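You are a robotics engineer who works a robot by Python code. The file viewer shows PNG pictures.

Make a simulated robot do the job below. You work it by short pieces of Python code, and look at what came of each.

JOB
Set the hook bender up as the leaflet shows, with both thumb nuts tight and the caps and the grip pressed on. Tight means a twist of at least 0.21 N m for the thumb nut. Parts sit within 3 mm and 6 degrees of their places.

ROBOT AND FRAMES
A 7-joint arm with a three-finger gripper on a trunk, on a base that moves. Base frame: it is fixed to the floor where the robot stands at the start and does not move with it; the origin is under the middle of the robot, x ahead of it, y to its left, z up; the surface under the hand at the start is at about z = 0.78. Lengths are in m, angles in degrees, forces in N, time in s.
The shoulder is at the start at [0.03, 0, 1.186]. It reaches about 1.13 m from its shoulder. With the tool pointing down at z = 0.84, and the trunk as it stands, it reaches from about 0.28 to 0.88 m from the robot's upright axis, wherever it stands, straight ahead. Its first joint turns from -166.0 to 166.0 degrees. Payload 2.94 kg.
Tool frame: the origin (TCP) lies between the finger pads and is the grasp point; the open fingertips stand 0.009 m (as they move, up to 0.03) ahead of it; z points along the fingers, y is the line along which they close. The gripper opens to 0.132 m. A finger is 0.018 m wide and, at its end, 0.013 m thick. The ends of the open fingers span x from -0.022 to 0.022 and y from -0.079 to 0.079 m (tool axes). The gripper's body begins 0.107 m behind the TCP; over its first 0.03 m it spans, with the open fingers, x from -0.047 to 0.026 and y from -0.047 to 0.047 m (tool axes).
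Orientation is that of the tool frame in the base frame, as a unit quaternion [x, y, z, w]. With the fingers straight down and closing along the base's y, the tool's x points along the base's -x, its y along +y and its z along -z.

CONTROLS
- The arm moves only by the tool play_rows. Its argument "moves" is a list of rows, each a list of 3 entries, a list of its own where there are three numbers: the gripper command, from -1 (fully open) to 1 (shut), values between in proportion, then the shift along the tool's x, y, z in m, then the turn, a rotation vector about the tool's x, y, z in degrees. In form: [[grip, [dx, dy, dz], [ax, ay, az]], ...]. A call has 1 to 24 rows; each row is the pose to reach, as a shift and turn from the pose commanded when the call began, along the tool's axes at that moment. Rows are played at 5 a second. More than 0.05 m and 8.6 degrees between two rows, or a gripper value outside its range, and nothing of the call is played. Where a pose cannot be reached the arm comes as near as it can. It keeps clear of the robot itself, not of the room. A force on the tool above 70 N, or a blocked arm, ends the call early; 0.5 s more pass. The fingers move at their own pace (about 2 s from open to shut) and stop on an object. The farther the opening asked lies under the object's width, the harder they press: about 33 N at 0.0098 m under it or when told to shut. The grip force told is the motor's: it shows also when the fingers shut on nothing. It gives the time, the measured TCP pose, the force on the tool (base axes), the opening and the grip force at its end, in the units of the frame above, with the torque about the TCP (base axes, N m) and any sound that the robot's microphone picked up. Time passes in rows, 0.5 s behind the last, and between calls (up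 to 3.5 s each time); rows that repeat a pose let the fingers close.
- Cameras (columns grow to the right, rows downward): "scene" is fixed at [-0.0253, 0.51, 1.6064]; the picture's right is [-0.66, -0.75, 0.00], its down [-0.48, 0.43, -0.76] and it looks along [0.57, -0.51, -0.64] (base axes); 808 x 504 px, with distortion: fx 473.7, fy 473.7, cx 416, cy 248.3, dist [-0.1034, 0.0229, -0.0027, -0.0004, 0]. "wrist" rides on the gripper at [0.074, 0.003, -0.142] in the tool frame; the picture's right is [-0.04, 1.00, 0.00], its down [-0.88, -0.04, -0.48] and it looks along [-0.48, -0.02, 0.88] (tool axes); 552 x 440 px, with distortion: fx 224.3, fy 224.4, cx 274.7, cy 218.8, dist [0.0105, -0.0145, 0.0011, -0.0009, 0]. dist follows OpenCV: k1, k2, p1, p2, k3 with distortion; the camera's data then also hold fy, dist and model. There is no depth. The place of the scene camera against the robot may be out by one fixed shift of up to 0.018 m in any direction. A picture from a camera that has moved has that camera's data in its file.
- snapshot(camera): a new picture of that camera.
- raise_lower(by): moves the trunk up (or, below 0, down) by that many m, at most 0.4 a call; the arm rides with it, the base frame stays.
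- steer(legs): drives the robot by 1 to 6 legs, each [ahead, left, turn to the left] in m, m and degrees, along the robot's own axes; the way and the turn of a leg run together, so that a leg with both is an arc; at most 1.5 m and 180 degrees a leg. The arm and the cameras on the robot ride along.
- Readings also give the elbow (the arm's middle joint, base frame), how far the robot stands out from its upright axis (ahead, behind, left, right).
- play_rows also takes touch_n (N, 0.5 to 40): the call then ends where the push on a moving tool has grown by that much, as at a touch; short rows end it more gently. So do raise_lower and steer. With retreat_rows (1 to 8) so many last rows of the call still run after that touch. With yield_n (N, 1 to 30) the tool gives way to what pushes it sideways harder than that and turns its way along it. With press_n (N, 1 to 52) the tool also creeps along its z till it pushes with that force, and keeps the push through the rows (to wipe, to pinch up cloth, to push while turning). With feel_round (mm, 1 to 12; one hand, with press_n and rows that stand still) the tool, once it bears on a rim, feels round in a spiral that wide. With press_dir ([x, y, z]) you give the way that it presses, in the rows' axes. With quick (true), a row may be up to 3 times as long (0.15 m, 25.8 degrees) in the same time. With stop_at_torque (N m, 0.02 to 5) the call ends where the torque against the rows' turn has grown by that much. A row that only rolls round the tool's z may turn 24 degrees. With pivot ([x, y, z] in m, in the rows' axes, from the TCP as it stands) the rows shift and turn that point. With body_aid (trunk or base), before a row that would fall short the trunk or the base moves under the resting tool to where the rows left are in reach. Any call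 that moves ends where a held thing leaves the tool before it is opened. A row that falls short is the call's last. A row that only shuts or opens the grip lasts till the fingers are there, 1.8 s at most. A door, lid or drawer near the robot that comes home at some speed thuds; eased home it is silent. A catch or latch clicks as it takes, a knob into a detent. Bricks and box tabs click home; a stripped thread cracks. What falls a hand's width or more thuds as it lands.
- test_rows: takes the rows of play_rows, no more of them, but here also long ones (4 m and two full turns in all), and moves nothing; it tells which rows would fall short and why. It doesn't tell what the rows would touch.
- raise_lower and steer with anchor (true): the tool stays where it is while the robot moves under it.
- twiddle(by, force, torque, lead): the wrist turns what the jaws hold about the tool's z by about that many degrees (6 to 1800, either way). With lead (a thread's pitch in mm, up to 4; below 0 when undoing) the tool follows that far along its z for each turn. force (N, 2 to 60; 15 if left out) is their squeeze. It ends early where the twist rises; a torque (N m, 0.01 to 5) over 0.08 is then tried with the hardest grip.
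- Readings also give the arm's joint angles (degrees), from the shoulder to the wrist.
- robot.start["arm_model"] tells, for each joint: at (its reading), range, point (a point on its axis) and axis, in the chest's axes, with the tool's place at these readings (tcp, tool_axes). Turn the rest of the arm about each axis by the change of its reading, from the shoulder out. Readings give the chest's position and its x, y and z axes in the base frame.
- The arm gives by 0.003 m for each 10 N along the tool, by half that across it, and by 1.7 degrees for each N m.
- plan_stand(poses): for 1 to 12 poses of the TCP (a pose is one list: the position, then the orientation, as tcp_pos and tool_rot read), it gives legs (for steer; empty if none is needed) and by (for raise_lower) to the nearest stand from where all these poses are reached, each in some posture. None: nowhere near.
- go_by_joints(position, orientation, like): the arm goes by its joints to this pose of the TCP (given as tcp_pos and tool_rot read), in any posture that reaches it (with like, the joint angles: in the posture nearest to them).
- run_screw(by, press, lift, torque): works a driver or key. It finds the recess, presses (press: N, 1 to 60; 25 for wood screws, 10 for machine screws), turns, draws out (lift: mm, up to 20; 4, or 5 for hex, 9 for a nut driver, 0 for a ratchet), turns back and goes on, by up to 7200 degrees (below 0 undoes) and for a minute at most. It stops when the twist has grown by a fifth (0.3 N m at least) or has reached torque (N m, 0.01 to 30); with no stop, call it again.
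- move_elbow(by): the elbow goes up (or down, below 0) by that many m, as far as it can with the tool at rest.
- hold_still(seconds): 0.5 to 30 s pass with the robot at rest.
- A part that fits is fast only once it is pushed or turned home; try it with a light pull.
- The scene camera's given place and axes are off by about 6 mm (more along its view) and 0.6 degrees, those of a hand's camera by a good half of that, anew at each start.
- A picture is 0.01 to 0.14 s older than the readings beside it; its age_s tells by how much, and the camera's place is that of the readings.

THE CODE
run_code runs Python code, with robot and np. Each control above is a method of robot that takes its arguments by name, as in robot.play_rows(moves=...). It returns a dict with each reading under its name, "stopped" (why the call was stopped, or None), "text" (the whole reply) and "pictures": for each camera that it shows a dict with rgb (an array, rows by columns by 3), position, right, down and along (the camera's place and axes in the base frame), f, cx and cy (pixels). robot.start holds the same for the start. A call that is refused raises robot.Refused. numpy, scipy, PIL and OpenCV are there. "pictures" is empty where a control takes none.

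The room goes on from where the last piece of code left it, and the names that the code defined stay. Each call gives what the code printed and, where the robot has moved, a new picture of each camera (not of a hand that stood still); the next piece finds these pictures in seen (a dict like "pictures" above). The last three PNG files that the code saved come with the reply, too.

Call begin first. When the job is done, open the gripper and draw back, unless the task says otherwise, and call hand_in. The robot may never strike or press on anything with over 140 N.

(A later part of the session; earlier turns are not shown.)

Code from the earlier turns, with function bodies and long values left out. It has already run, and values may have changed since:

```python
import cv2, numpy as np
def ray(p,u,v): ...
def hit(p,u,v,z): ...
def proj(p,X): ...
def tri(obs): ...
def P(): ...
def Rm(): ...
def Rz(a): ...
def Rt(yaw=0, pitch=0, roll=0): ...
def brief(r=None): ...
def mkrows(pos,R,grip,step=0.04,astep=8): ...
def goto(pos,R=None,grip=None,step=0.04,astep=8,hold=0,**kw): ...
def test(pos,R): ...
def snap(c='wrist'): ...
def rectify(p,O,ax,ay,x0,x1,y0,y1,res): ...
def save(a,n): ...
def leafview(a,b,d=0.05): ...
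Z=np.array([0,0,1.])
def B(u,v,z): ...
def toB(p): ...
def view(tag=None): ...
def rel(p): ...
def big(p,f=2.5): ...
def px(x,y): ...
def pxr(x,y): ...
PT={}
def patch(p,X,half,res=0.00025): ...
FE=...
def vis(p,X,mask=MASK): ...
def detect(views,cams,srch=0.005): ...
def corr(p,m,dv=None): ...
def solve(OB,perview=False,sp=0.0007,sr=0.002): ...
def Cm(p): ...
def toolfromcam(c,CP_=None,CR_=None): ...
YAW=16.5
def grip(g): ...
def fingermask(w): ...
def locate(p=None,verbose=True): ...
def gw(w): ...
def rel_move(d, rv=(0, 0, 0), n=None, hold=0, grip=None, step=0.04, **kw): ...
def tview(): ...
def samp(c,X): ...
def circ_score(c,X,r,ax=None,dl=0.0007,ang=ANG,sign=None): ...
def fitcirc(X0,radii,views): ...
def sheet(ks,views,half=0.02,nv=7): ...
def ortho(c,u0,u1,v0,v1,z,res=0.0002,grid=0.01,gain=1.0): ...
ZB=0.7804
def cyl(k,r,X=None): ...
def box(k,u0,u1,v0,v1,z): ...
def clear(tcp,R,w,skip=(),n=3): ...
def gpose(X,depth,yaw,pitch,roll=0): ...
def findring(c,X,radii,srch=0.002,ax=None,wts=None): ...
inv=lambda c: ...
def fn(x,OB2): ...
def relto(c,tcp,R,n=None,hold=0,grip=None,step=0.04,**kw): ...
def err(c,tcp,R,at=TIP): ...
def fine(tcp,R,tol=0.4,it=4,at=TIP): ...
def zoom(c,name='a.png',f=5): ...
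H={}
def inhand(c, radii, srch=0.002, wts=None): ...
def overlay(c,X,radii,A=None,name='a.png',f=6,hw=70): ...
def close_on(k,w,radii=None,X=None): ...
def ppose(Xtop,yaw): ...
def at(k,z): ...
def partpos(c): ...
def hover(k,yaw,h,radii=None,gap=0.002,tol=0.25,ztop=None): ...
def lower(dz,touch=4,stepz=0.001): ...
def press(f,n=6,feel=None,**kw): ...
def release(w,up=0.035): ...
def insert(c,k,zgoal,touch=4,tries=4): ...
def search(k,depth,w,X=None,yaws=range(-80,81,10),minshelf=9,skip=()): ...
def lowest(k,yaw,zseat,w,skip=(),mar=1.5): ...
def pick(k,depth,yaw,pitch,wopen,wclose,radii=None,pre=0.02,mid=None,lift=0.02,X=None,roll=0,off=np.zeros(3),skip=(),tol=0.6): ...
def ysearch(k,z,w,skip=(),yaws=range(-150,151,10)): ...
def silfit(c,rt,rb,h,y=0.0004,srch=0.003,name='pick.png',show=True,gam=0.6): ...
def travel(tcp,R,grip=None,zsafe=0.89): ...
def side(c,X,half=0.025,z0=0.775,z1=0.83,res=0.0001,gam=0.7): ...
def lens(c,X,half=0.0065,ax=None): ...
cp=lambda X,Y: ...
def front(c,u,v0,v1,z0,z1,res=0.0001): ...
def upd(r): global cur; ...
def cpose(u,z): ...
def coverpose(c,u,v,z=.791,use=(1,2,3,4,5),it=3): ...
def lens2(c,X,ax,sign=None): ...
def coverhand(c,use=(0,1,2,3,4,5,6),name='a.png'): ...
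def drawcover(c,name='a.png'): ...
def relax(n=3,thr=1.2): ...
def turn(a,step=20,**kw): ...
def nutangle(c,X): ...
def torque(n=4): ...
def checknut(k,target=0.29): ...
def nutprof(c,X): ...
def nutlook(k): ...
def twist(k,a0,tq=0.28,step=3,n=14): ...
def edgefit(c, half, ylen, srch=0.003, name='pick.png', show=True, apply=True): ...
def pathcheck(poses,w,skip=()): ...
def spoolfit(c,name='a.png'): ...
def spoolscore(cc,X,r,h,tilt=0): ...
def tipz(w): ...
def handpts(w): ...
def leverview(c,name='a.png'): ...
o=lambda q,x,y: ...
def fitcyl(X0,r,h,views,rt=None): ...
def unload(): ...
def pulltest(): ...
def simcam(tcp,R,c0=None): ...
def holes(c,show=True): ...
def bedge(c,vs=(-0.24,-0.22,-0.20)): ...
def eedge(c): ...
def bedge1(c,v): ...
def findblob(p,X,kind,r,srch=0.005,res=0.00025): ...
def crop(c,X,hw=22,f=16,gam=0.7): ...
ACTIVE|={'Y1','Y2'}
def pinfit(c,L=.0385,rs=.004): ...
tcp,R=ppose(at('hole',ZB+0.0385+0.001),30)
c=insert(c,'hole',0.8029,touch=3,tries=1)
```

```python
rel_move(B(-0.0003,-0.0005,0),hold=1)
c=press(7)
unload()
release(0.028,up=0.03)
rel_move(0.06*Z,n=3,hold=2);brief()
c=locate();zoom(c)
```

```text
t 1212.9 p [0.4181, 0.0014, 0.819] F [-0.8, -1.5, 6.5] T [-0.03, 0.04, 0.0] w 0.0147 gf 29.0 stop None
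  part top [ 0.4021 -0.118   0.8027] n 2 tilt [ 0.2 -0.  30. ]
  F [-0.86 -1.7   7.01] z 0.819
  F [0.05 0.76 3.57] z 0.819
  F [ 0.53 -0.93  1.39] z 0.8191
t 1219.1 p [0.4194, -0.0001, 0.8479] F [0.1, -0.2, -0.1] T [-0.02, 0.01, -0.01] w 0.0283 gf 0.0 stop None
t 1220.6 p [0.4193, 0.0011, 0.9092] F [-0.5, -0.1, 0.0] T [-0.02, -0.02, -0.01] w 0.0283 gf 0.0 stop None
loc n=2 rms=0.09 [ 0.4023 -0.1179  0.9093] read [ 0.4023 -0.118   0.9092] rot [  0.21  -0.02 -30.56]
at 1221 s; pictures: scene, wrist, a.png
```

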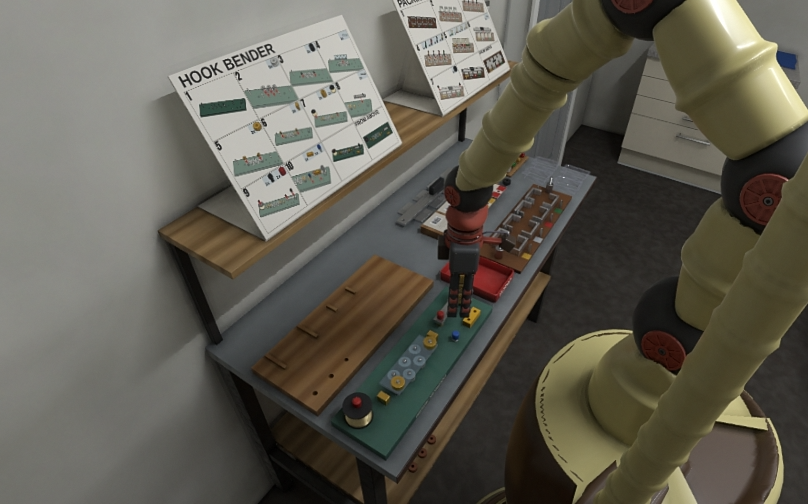

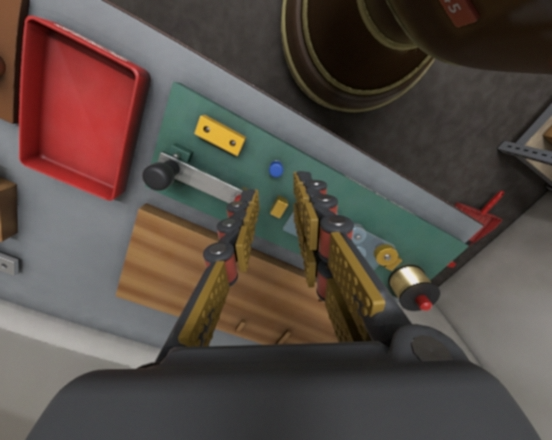

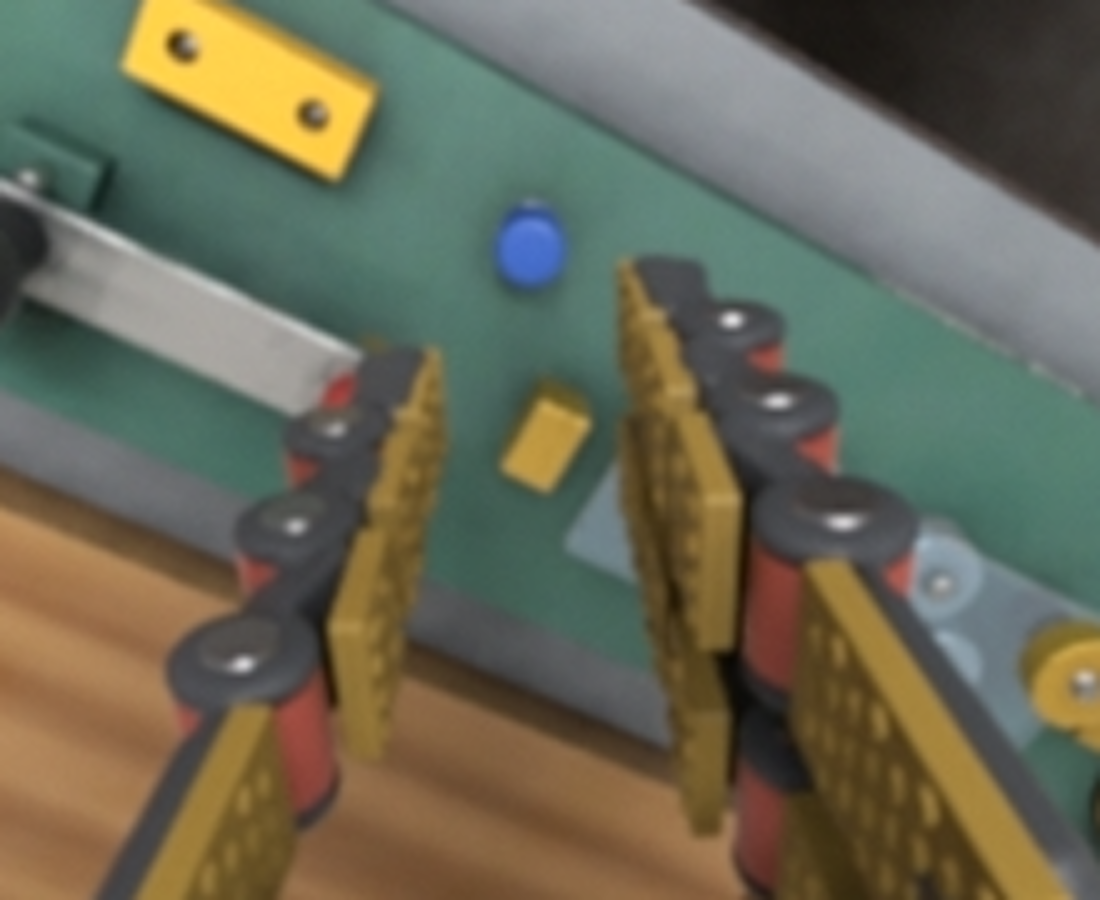

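```python
FV=[]
for v in(-0.17,0.0,0.13):
    goto(B(0.525,v,0.905),Rt(YAW),grip=gw(0.09),hold=3);FV.append(locate())
save(np.hstack([ortho(FV[2],0.365,0.505,0.075,0.20,0.80,res=0.00025,grid=0.02),ortho(FV[1],0.365,0.505,-0.08,0.075,0.80,res=0.00025,grid=0.02),ortho(FV[0],0.365,0.505,-0.26,-0.08,0.80,res=0.00025,grid=0.02)]),'a.png')
save(ortho(FV[0],0.375,0.485,-0.26,-0.07,0.8024,res=0.00013,grid=0.01),'b.png')
for nm in ['VIEWS','TV','LV','RAW','SH']:
    L=globals()[nm];print(nm,len(L),[np.round(q['along'][2],2) for q in L if 'along' in q])
```

```text
loc n=4 rms=0.16 [ 0.5256 -0.1696  0.905 ] read [ 0.5243 -0.1696  0.9056] rot [-0.    0.46 -0.17]
loc n=4 rms=0.13 [ 0.5246 -0.0006  0.9026] read [ 0.5238 -0.0014  0.9028] rot [ 0.22 -0.28 -0.03]
loc n=5 rms=0.15 [0.526  0.1288 0.9068] read [0.5263 0.1294 0.9065] rot [-0.09 -0.07 -0.02]
VIEWS 18 [np.float64(-0.88), np.float64(-0.88), np.float64(-0.88), np.float64(-0.88), np.float64(-0.88), np.float64(-0.88), np.float64(-0.88), np.float64(-0.88), np.float64(-0.88), np.float64(-0.88), np.float64(-0.88), np.float64(-0.67), np.float64(-0.99), np.float64(-0.88), np.float64(-0.88), np.float64(-0.88), np.float64(-0.88), np.float64(-0.88)]
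TV 8 [np.float64(-0.83), np.float64(-0.66), np.float64(-0.66), np.float64(-0.84), np.float64(-0.83), np.float64(-0.66), np.float64(-0.66), np.float64(-0.84)]
LV 3 [np.float64(-0.52), np.float64(-0.53), np.float64(-0.53)]
RAW 18 [np.float64(-0.88), np.float64(-0.88), np.float64(-0.88), np.float64(-0.88), np.float64(-0.88), np.float64(-0.88), np.float64(-0.88), np.float64(-0.88), np.float64(-0.88), np.float64(-0.88), np.float64(-0.88), np.float64(-0.67), np.float64(-0.99), np.float64(-0.88), np.float64(-0.88), np.float64(-0.88), np.float64(-0.88), np.float64(-0.88)]
SH 3 [np.float64(-0.38), np.float64(-0.12), np.float64(-0.27)]
at 1226 s; pictures: scene, wrist, a.png, b.png
```

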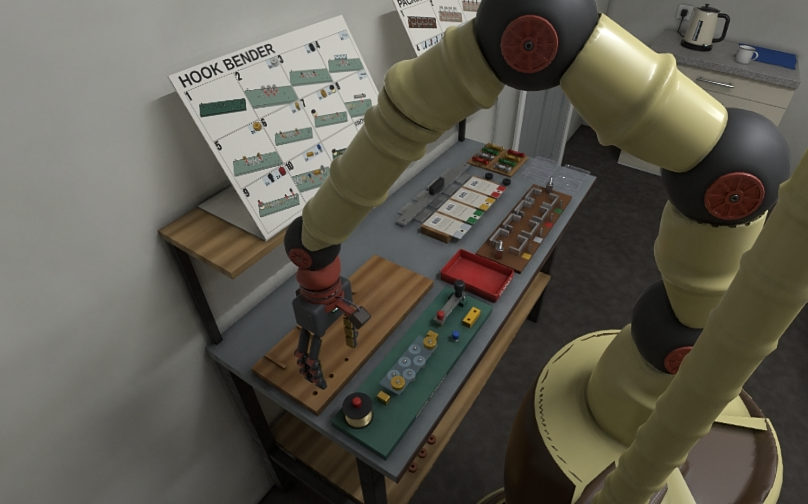

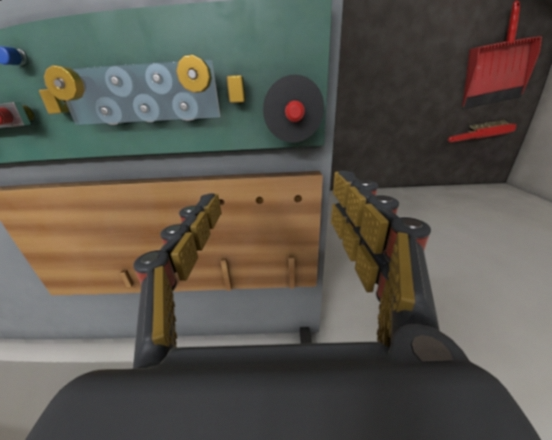

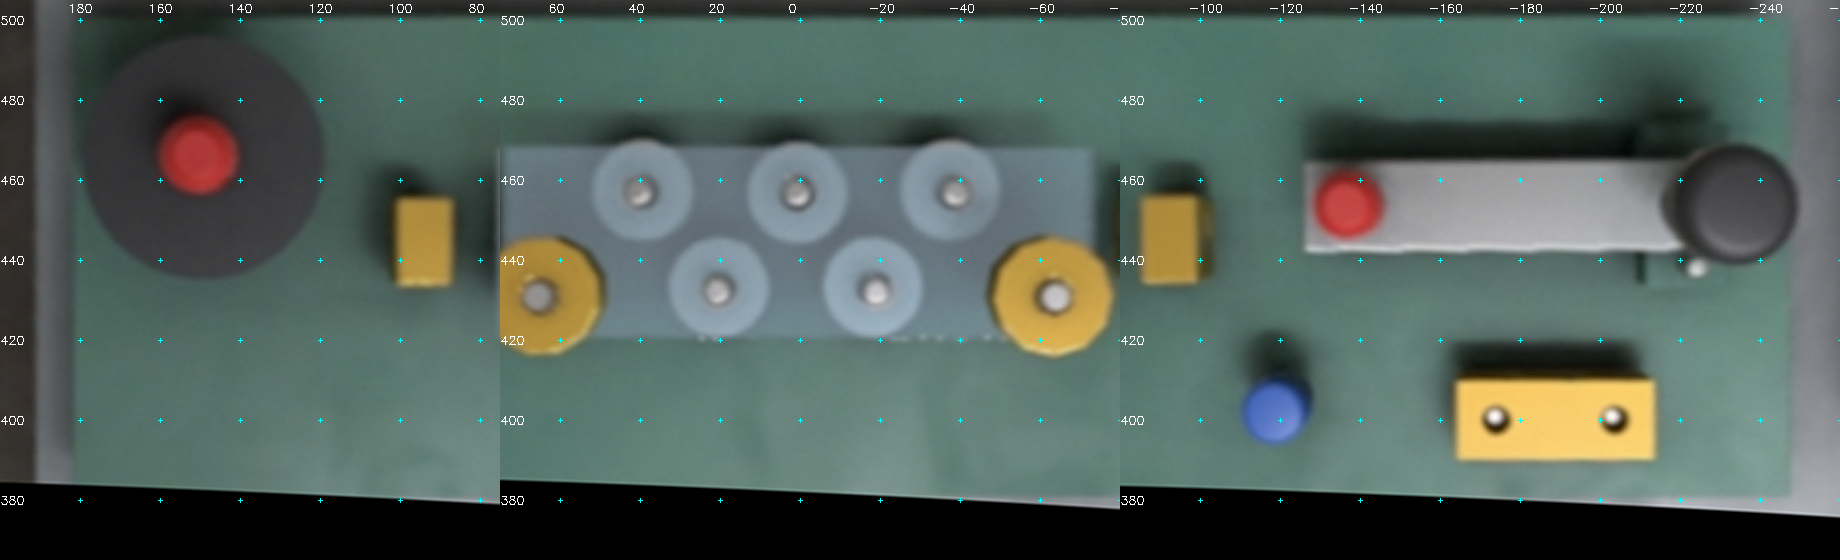

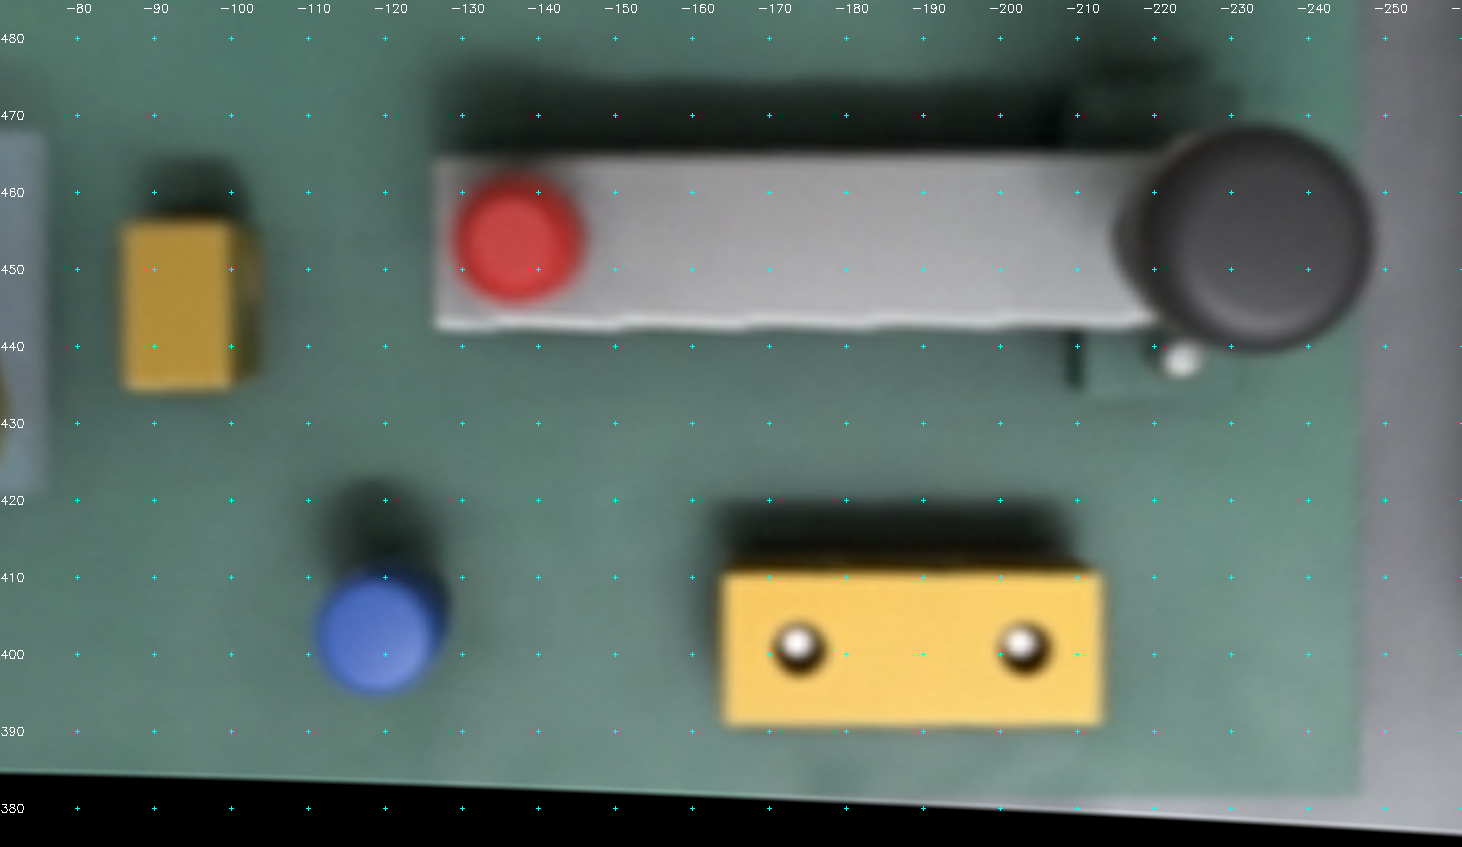

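```python
goto(B(0.43,0.0,0.905),Rt(YAW),grip=gw(0.09),hold=3);c=locate()
im=cv2.resize(c['rgb'][100:290,20:530],None,fx=3.4,fy=3.4,interpolation=cv2.INTER_CUBIC)[::-1,::-1]
save(np.ascontiguousarray(im),'a.png')
goto(B(0.43,0.0,1.03),Rt(YAW),grip=-1,hold=4);brief()
goto(B(0.42,-0.15,1.05),Rt(YAW),grip=-1,hold=4);brief()
s=robot.snapshot(camera='scene')['pictures']['scene']
src=np.float32([[170,75],[344,15],[402,148],[264,240]]);M_=cv2.getPerspectiveTransform(src,np.float32([[0,0],[1400,0],[1400,1000],[0,1000]]))
save(cv2.warpPerspective(s['rgb'],M_,(1400,1000),flags=cv2.INTER_CUBIC),'b.png')
save(cv2.resize(s['rgb'][265:465,315:525],None,fx=5,fy=5,interpolation=cv2.INTER_CUBIC),'c.png')
```

```text
loc n=7 rms=0.21 [0.4307 0.0006 0.9035] read [0.431  0.001  0.9037] rot [-0.23 -0.07 -0.06]
t 1229.3 p [0.4092, 0.1232, 1.0323] F [0.2, 0.7, 0.0] T [0.01, -0.03, 0.03] w 0.1313 gf 0.1 stop None
t 1231.0 p [0.4481, -0.0261, 1.0477] F [-0.5, 0.1, -0.1] T [0.01, -0.03, 0.01] w 0.1313 gf 0.1 stop None
at 1231 s; pictures: scene, wrist, a.png, b.png, c.png
```

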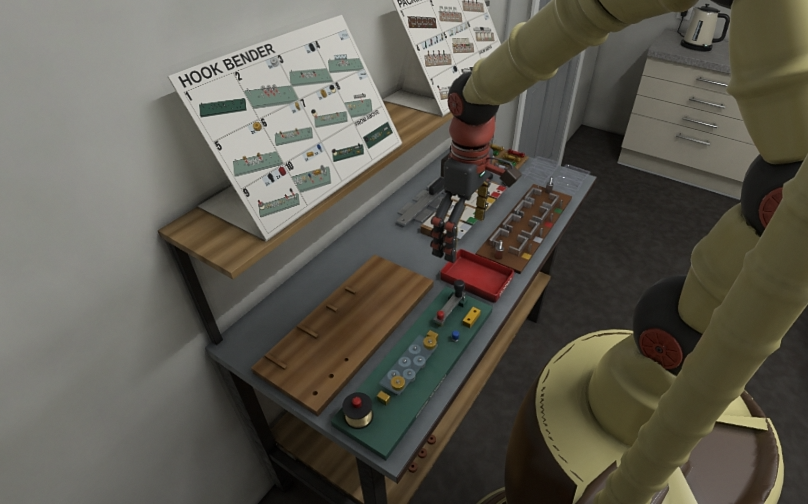

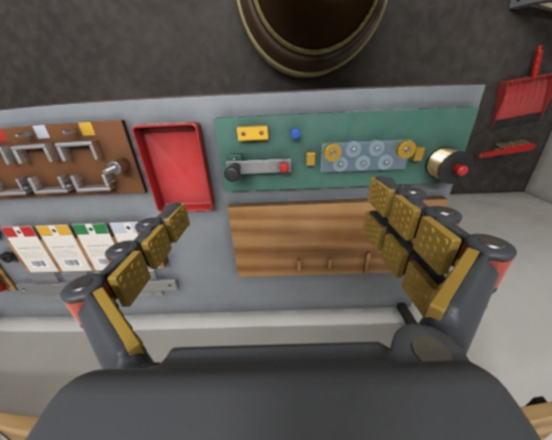

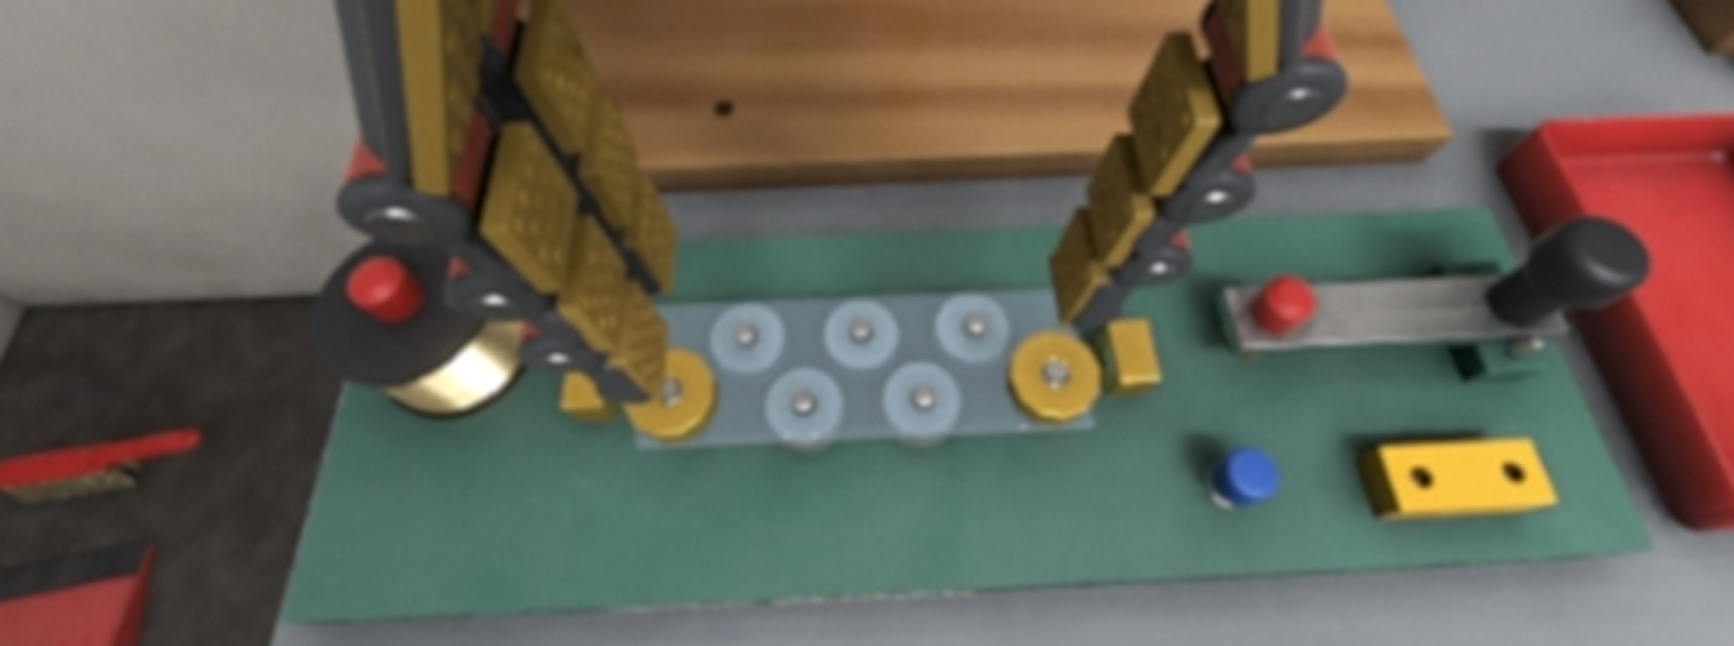

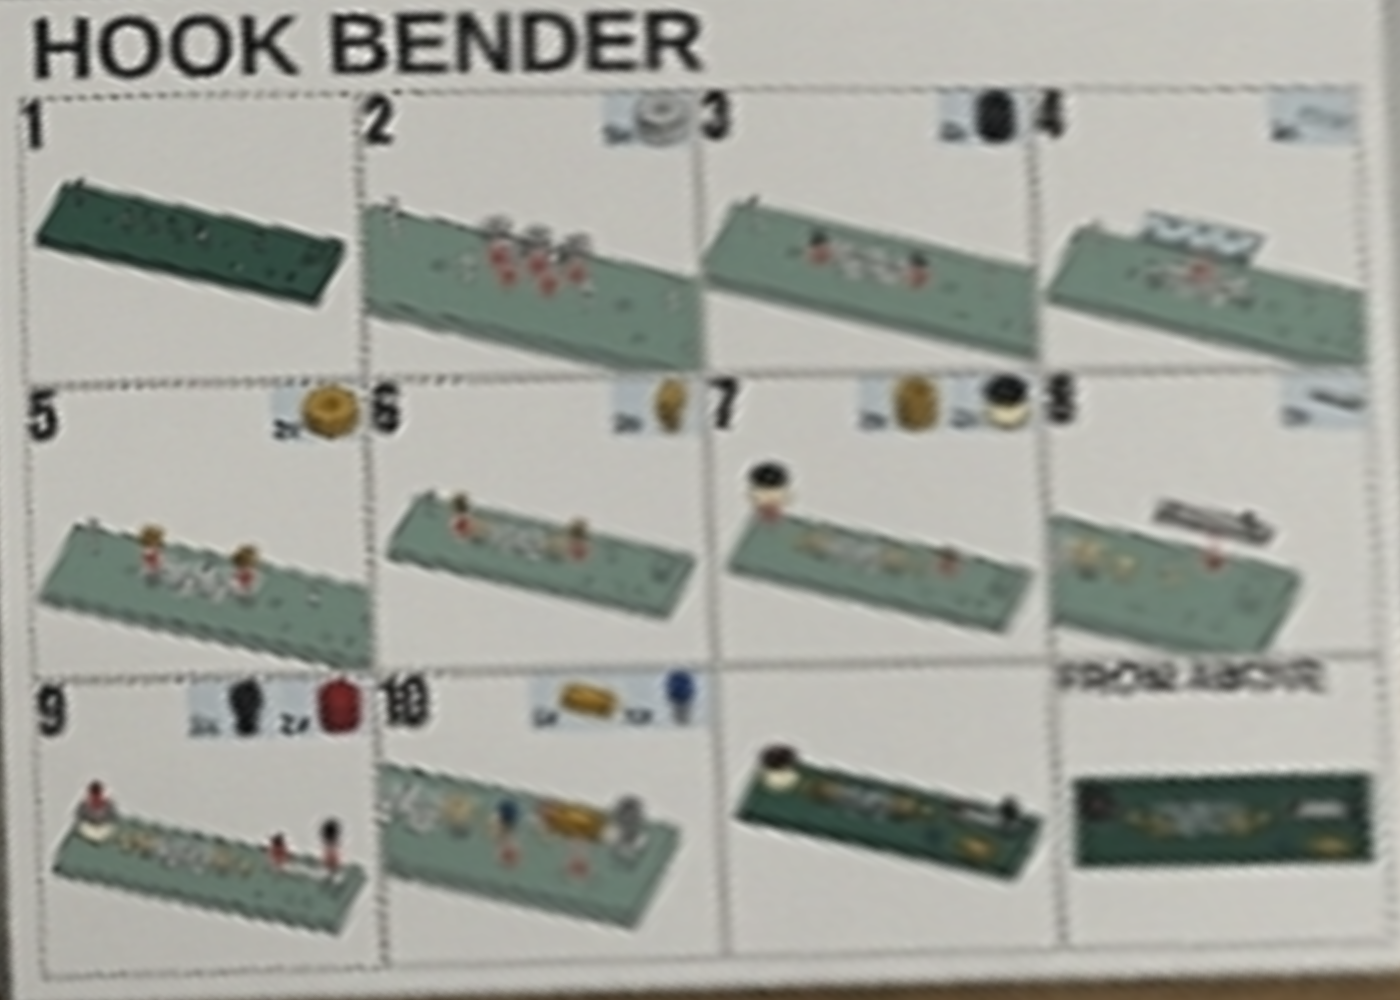

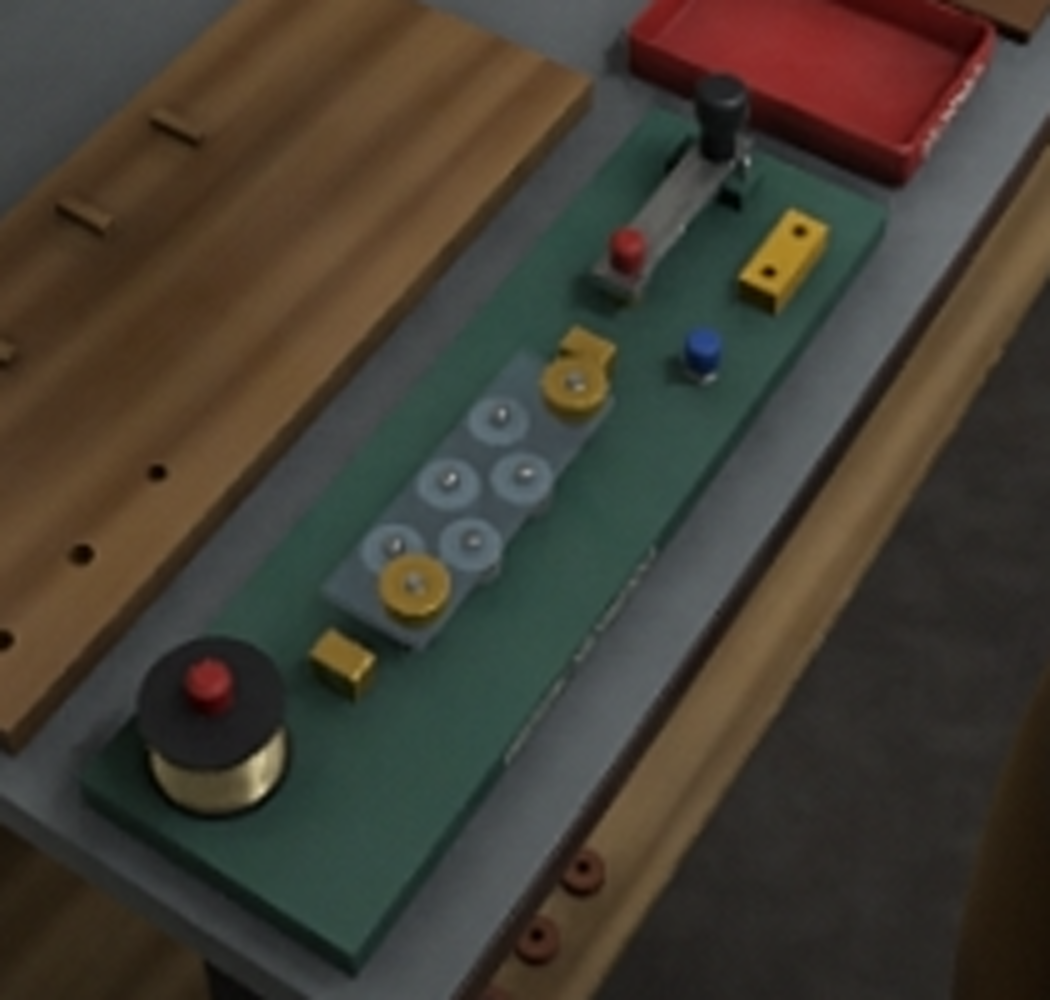

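Request:
hand_in()

```text
Handed in.
```

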